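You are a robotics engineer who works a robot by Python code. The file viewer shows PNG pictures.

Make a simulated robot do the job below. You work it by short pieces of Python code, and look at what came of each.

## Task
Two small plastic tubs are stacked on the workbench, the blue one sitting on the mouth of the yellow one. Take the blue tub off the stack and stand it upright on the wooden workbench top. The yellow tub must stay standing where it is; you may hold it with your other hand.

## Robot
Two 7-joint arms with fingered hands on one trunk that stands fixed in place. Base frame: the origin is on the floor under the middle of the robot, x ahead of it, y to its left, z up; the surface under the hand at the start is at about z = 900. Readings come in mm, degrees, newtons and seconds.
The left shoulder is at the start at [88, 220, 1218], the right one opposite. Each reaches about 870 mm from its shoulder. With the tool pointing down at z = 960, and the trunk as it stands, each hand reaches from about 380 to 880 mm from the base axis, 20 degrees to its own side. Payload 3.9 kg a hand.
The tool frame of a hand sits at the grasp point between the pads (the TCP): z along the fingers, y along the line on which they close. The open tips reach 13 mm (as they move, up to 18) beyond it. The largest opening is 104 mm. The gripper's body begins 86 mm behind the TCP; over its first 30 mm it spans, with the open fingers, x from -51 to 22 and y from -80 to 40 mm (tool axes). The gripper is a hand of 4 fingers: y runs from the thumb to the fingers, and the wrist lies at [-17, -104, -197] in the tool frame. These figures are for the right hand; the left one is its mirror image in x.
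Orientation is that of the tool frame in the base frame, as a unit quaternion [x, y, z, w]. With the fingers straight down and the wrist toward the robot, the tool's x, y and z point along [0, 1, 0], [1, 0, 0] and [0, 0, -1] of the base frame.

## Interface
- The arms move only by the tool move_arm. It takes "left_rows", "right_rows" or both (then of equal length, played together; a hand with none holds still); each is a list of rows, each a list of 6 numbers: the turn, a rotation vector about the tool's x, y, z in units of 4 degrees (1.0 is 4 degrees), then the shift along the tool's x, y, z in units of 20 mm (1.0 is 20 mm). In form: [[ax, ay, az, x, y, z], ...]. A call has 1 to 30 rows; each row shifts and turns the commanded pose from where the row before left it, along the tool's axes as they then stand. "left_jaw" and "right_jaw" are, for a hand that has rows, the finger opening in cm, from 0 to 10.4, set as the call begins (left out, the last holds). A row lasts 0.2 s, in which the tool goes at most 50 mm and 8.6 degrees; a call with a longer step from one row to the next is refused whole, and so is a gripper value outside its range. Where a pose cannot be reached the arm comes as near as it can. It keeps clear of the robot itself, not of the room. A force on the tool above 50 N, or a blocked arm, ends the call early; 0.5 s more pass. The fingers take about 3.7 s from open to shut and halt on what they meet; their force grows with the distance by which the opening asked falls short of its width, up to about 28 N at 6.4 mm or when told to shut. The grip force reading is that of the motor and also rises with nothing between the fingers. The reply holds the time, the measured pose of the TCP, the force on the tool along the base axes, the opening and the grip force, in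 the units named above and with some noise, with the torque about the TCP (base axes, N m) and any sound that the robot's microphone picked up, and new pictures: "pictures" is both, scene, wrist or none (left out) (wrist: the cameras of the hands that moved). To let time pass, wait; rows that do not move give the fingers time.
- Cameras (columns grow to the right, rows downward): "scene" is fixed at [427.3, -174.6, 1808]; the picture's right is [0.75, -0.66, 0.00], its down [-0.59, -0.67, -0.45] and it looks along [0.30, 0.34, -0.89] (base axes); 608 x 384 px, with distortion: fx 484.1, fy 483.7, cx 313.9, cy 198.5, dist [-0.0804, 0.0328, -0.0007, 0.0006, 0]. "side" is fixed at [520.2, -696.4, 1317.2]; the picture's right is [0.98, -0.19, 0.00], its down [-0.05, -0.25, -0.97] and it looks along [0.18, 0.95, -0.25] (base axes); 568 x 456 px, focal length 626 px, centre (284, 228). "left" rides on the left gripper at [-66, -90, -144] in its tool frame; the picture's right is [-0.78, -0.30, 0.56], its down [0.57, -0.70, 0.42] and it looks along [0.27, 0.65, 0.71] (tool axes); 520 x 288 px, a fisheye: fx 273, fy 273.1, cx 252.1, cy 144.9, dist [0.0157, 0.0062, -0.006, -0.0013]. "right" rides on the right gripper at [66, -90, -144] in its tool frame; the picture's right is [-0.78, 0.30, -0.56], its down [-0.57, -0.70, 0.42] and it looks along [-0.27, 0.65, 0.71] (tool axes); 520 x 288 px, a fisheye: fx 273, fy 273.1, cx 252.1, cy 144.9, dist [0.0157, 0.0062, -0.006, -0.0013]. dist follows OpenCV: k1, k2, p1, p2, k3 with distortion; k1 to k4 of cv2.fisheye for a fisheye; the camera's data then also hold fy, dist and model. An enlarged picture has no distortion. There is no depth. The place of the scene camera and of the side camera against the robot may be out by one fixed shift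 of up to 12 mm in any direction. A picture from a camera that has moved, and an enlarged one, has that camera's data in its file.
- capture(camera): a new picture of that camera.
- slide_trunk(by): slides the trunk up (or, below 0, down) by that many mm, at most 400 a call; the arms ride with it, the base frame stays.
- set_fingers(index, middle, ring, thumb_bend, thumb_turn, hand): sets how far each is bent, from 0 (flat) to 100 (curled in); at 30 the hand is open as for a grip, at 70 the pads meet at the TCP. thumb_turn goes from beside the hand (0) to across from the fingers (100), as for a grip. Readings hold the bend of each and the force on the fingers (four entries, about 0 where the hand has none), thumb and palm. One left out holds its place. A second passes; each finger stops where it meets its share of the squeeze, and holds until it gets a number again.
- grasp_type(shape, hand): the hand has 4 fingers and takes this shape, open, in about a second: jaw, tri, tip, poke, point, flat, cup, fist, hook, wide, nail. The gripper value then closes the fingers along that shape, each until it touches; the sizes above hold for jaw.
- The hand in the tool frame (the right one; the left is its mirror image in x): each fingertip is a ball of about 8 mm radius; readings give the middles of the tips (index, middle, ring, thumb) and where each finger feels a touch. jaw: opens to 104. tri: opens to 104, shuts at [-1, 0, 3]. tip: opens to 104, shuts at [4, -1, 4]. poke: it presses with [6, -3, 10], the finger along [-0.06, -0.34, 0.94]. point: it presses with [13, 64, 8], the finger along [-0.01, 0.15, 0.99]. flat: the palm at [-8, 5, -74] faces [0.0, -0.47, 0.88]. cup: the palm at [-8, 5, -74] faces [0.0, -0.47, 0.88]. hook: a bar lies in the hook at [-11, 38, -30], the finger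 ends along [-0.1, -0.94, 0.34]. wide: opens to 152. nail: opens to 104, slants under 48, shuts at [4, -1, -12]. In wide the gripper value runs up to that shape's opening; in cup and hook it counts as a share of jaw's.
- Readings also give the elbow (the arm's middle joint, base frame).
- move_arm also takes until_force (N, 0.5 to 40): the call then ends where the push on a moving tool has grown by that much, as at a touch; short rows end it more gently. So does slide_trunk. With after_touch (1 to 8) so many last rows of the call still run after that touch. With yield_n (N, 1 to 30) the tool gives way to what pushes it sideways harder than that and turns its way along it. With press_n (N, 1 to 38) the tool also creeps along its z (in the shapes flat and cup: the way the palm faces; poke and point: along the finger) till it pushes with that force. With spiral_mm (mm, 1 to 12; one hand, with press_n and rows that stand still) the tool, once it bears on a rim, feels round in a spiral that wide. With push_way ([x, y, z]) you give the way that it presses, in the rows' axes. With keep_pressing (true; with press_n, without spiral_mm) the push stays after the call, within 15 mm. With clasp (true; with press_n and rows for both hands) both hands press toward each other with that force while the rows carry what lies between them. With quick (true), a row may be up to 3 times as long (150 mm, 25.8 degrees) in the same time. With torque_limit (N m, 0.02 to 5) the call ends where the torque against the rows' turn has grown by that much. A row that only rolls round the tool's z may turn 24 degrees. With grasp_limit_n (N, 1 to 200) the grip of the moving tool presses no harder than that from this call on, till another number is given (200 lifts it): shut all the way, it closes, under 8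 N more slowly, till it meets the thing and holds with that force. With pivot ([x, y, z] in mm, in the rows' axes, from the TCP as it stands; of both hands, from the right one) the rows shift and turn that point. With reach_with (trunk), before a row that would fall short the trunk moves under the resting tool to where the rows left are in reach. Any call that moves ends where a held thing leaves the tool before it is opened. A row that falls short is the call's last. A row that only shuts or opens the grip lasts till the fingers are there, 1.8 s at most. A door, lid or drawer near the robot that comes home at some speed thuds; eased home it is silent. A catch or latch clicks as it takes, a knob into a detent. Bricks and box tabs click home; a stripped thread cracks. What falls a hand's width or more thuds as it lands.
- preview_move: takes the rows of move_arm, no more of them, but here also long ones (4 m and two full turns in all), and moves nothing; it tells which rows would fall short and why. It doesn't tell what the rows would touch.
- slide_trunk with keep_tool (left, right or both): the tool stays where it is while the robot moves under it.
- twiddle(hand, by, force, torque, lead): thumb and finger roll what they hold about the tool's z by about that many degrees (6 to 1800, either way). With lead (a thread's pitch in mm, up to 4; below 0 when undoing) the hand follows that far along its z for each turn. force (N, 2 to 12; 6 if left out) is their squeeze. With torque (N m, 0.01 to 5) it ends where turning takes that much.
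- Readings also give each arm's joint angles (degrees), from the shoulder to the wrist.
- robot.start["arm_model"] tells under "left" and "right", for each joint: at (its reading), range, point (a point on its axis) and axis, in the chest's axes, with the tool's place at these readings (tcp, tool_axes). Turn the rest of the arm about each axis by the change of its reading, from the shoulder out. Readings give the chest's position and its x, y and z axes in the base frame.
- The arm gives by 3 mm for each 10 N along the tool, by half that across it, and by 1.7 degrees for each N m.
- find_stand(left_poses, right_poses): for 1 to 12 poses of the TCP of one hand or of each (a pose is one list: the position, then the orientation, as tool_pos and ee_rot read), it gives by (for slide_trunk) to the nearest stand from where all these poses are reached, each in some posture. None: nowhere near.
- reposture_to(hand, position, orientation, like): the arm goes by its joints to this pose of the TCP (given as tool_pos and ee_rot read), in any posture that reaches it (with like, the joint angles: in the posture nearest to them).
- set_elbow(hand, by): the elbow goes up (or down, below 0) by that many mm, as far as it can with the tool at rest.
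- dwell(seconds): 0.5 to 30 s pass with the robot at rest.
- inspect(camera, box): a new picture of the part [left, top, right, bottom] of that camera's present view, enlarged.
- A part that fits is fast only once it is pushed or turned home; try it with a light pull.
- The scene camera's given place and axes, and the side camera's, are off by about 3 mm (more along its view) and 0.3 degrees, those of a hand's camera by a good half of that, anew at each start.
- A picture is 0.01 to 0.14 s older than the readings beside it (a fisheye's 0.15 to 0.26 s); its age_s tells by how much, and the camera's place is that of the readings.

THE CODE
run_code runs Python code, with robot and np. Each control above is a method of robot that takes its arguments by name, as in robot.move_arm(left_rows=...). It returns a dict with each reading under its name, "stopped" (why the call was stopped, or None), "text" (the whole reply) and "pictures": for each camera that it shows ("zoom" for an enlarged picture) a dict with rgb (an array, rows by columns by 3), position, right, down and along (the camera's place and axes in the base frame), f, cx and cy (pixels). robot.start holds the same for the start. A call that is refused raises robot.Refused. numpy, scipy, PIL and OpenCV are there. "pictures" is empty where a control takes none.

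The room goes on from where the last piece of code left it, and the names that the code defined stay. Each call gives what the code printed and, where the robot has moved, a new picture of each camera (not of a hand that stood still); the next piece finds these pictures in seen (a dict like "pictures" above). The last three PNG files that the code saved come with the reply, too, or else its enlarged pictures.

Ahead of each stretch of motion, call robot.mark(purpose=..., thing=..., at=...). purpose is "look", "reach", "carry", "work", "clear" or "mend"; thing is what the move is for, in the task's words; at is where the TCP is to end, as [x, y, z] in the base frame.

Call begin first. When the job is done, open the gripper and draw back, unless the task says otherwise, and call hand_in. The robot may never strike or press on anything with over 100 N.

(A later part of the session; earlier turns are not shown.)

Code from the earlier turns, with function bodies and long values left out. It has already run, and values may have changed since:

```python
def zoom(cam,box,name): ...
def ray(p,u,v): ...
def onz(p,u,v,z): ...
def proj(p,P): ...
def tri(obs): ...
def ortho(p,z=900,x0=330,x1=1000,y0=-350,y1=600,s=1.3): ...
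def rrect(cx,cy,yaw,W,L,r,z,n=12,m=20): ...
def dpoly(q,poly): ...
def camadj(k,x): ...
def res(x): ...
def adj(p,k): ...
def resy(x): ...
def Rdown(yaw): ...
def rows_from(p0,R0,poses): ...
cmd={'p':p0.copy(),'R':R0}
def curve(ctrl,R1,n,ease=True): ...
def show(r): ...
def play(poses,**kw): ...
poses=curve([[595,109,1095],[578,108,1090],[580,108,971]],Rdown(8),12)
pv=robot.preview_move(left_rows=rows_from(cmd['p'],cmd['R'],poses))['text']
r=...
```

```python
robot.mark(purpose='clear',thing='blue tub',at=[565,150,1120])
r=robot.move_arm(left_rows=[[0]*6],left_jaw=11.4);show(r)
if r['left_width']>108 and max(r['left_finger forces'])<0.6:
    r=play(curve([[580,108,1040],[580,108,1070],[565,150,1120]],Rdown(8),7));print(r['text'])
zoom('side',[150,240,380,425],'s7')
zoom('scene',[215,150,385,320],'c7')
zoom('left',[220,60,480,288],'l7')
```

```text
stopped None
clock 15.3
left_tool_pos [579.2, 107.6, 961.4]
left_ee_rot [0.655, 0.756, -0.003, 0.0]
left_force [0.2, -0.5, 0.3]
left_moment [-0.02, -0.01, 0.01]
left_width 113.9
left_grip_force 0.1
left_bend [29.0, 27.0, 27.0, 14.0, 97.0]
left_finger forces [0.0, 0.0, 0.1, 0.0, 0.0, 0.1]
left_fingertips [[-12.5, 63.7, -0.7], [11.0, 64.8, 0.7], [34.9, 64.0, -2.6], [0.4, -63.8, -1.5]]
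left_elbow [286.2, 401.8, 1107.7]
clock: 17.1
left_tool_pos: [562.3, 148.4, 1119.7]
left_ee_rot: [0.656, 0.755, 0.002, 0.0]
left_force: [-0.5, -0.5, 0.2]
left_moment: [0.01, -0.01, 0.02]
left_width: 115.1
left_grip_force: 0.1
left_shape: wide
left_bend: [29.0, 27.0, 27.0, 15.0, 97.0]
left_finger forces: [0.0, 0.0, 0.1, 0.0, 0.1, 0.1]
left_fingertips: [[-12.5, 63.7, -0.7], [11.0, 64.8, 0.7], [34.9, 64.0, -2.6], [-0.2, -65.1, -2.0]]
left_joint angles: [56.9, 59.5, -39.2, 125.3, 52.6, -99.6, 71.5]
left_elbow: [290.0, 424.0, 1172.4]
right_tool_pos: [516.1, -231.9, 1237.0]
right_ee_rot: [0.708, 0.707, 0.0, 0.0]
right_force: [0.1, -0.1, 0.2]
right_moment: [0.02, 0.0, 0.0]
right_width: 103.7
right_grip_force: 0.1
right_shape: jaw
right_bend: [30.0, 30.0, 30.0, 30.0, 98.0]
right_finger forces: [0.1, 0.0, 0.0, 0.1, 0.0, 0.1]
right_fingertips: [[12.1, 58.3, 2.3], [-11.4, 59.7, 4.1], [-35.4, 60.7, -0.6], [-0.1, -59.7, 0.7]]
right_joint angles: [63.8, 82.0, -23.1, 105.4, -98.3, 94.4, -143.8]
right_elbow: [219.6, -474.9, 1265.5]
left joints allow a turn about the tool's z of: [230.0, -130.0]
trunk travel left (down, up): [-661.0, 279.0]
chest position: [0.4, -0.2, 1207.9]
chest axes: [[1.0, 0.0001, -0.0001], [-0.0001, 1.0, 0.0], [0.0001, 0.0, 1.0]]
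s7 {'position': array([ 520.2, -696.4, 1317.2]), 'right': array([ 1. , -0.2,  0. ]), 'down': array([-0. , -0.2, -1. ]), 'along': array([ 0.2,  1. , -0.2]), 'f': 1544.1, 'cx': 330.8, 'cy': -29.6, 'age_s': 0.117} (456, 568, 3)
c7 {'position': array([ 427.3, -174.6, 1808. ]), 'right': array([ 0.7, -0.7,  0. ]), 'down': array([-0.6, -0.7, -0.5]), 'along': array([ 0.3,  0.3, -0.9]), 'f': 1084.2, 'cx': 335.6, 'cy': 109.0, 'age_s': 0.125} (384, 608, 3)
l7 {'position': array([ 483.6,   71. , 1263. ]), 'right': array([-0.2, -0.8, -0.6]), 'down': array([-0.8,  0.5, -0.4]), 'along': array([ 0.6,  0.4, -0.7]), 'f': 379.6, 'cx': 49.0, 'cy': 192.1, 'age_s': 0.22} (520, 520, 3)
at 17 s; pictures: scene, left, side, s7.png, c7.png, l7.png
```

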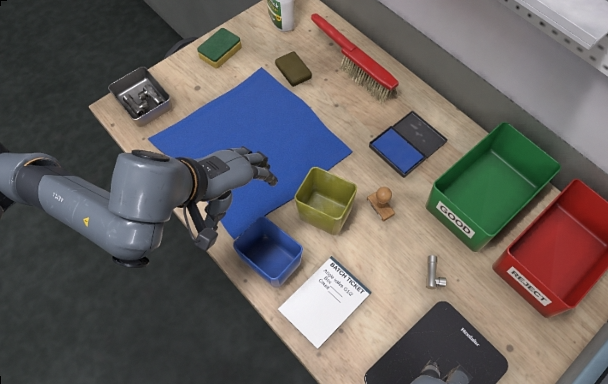

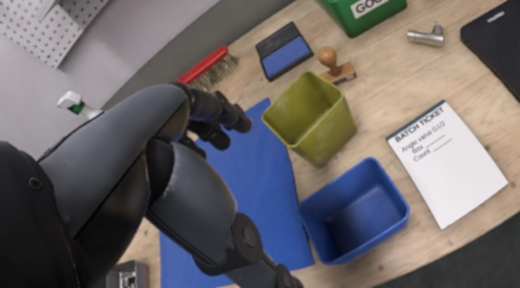

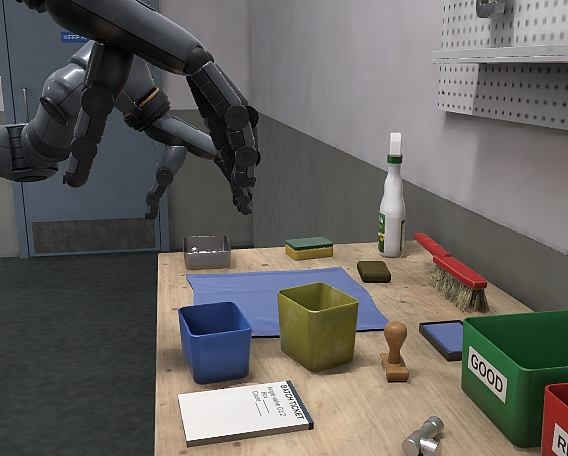

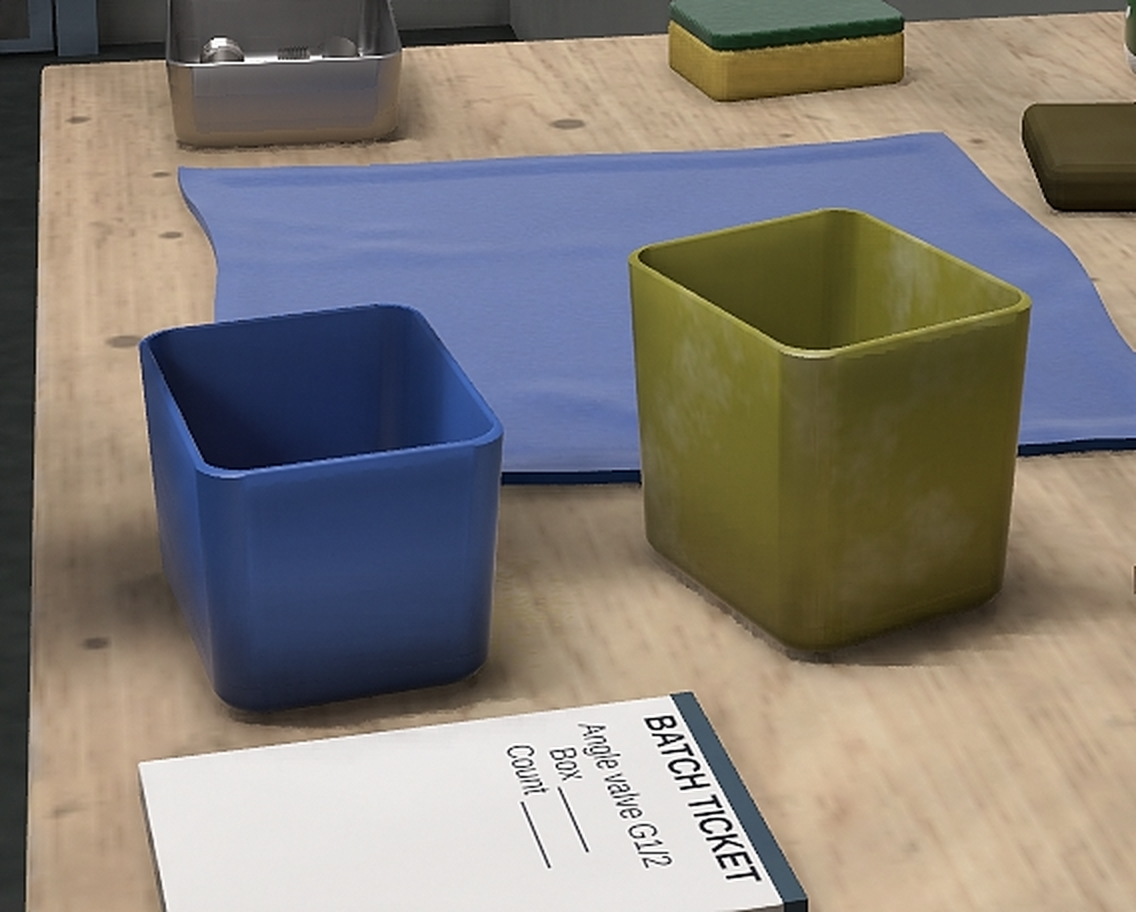

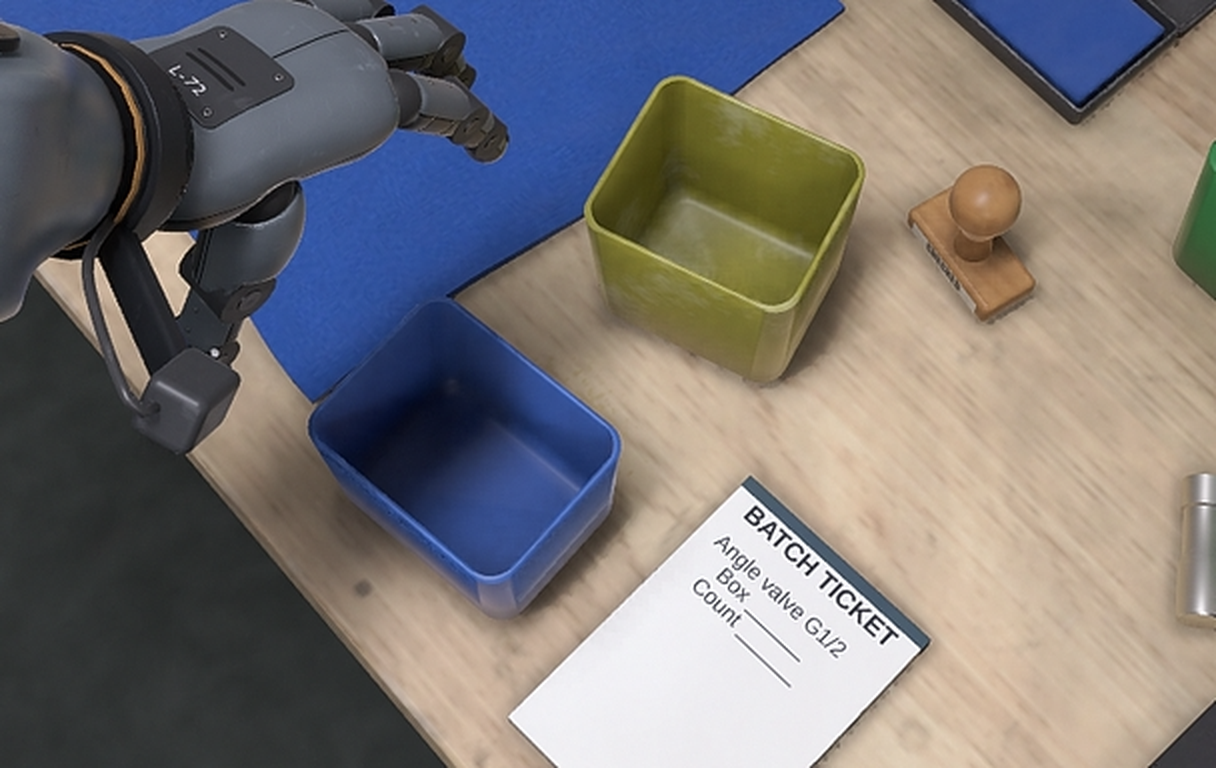

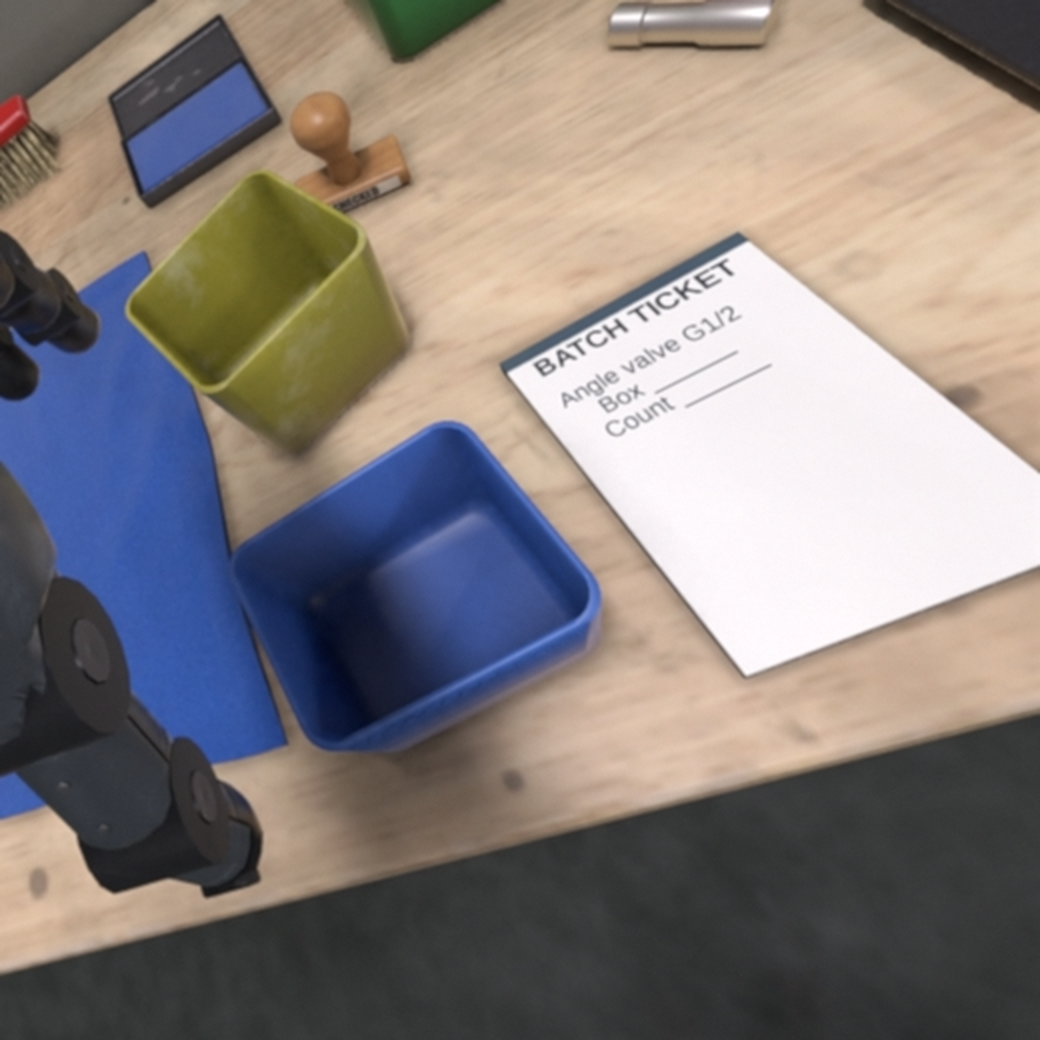

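Request:
hand_in()

```text
Handed in.
```

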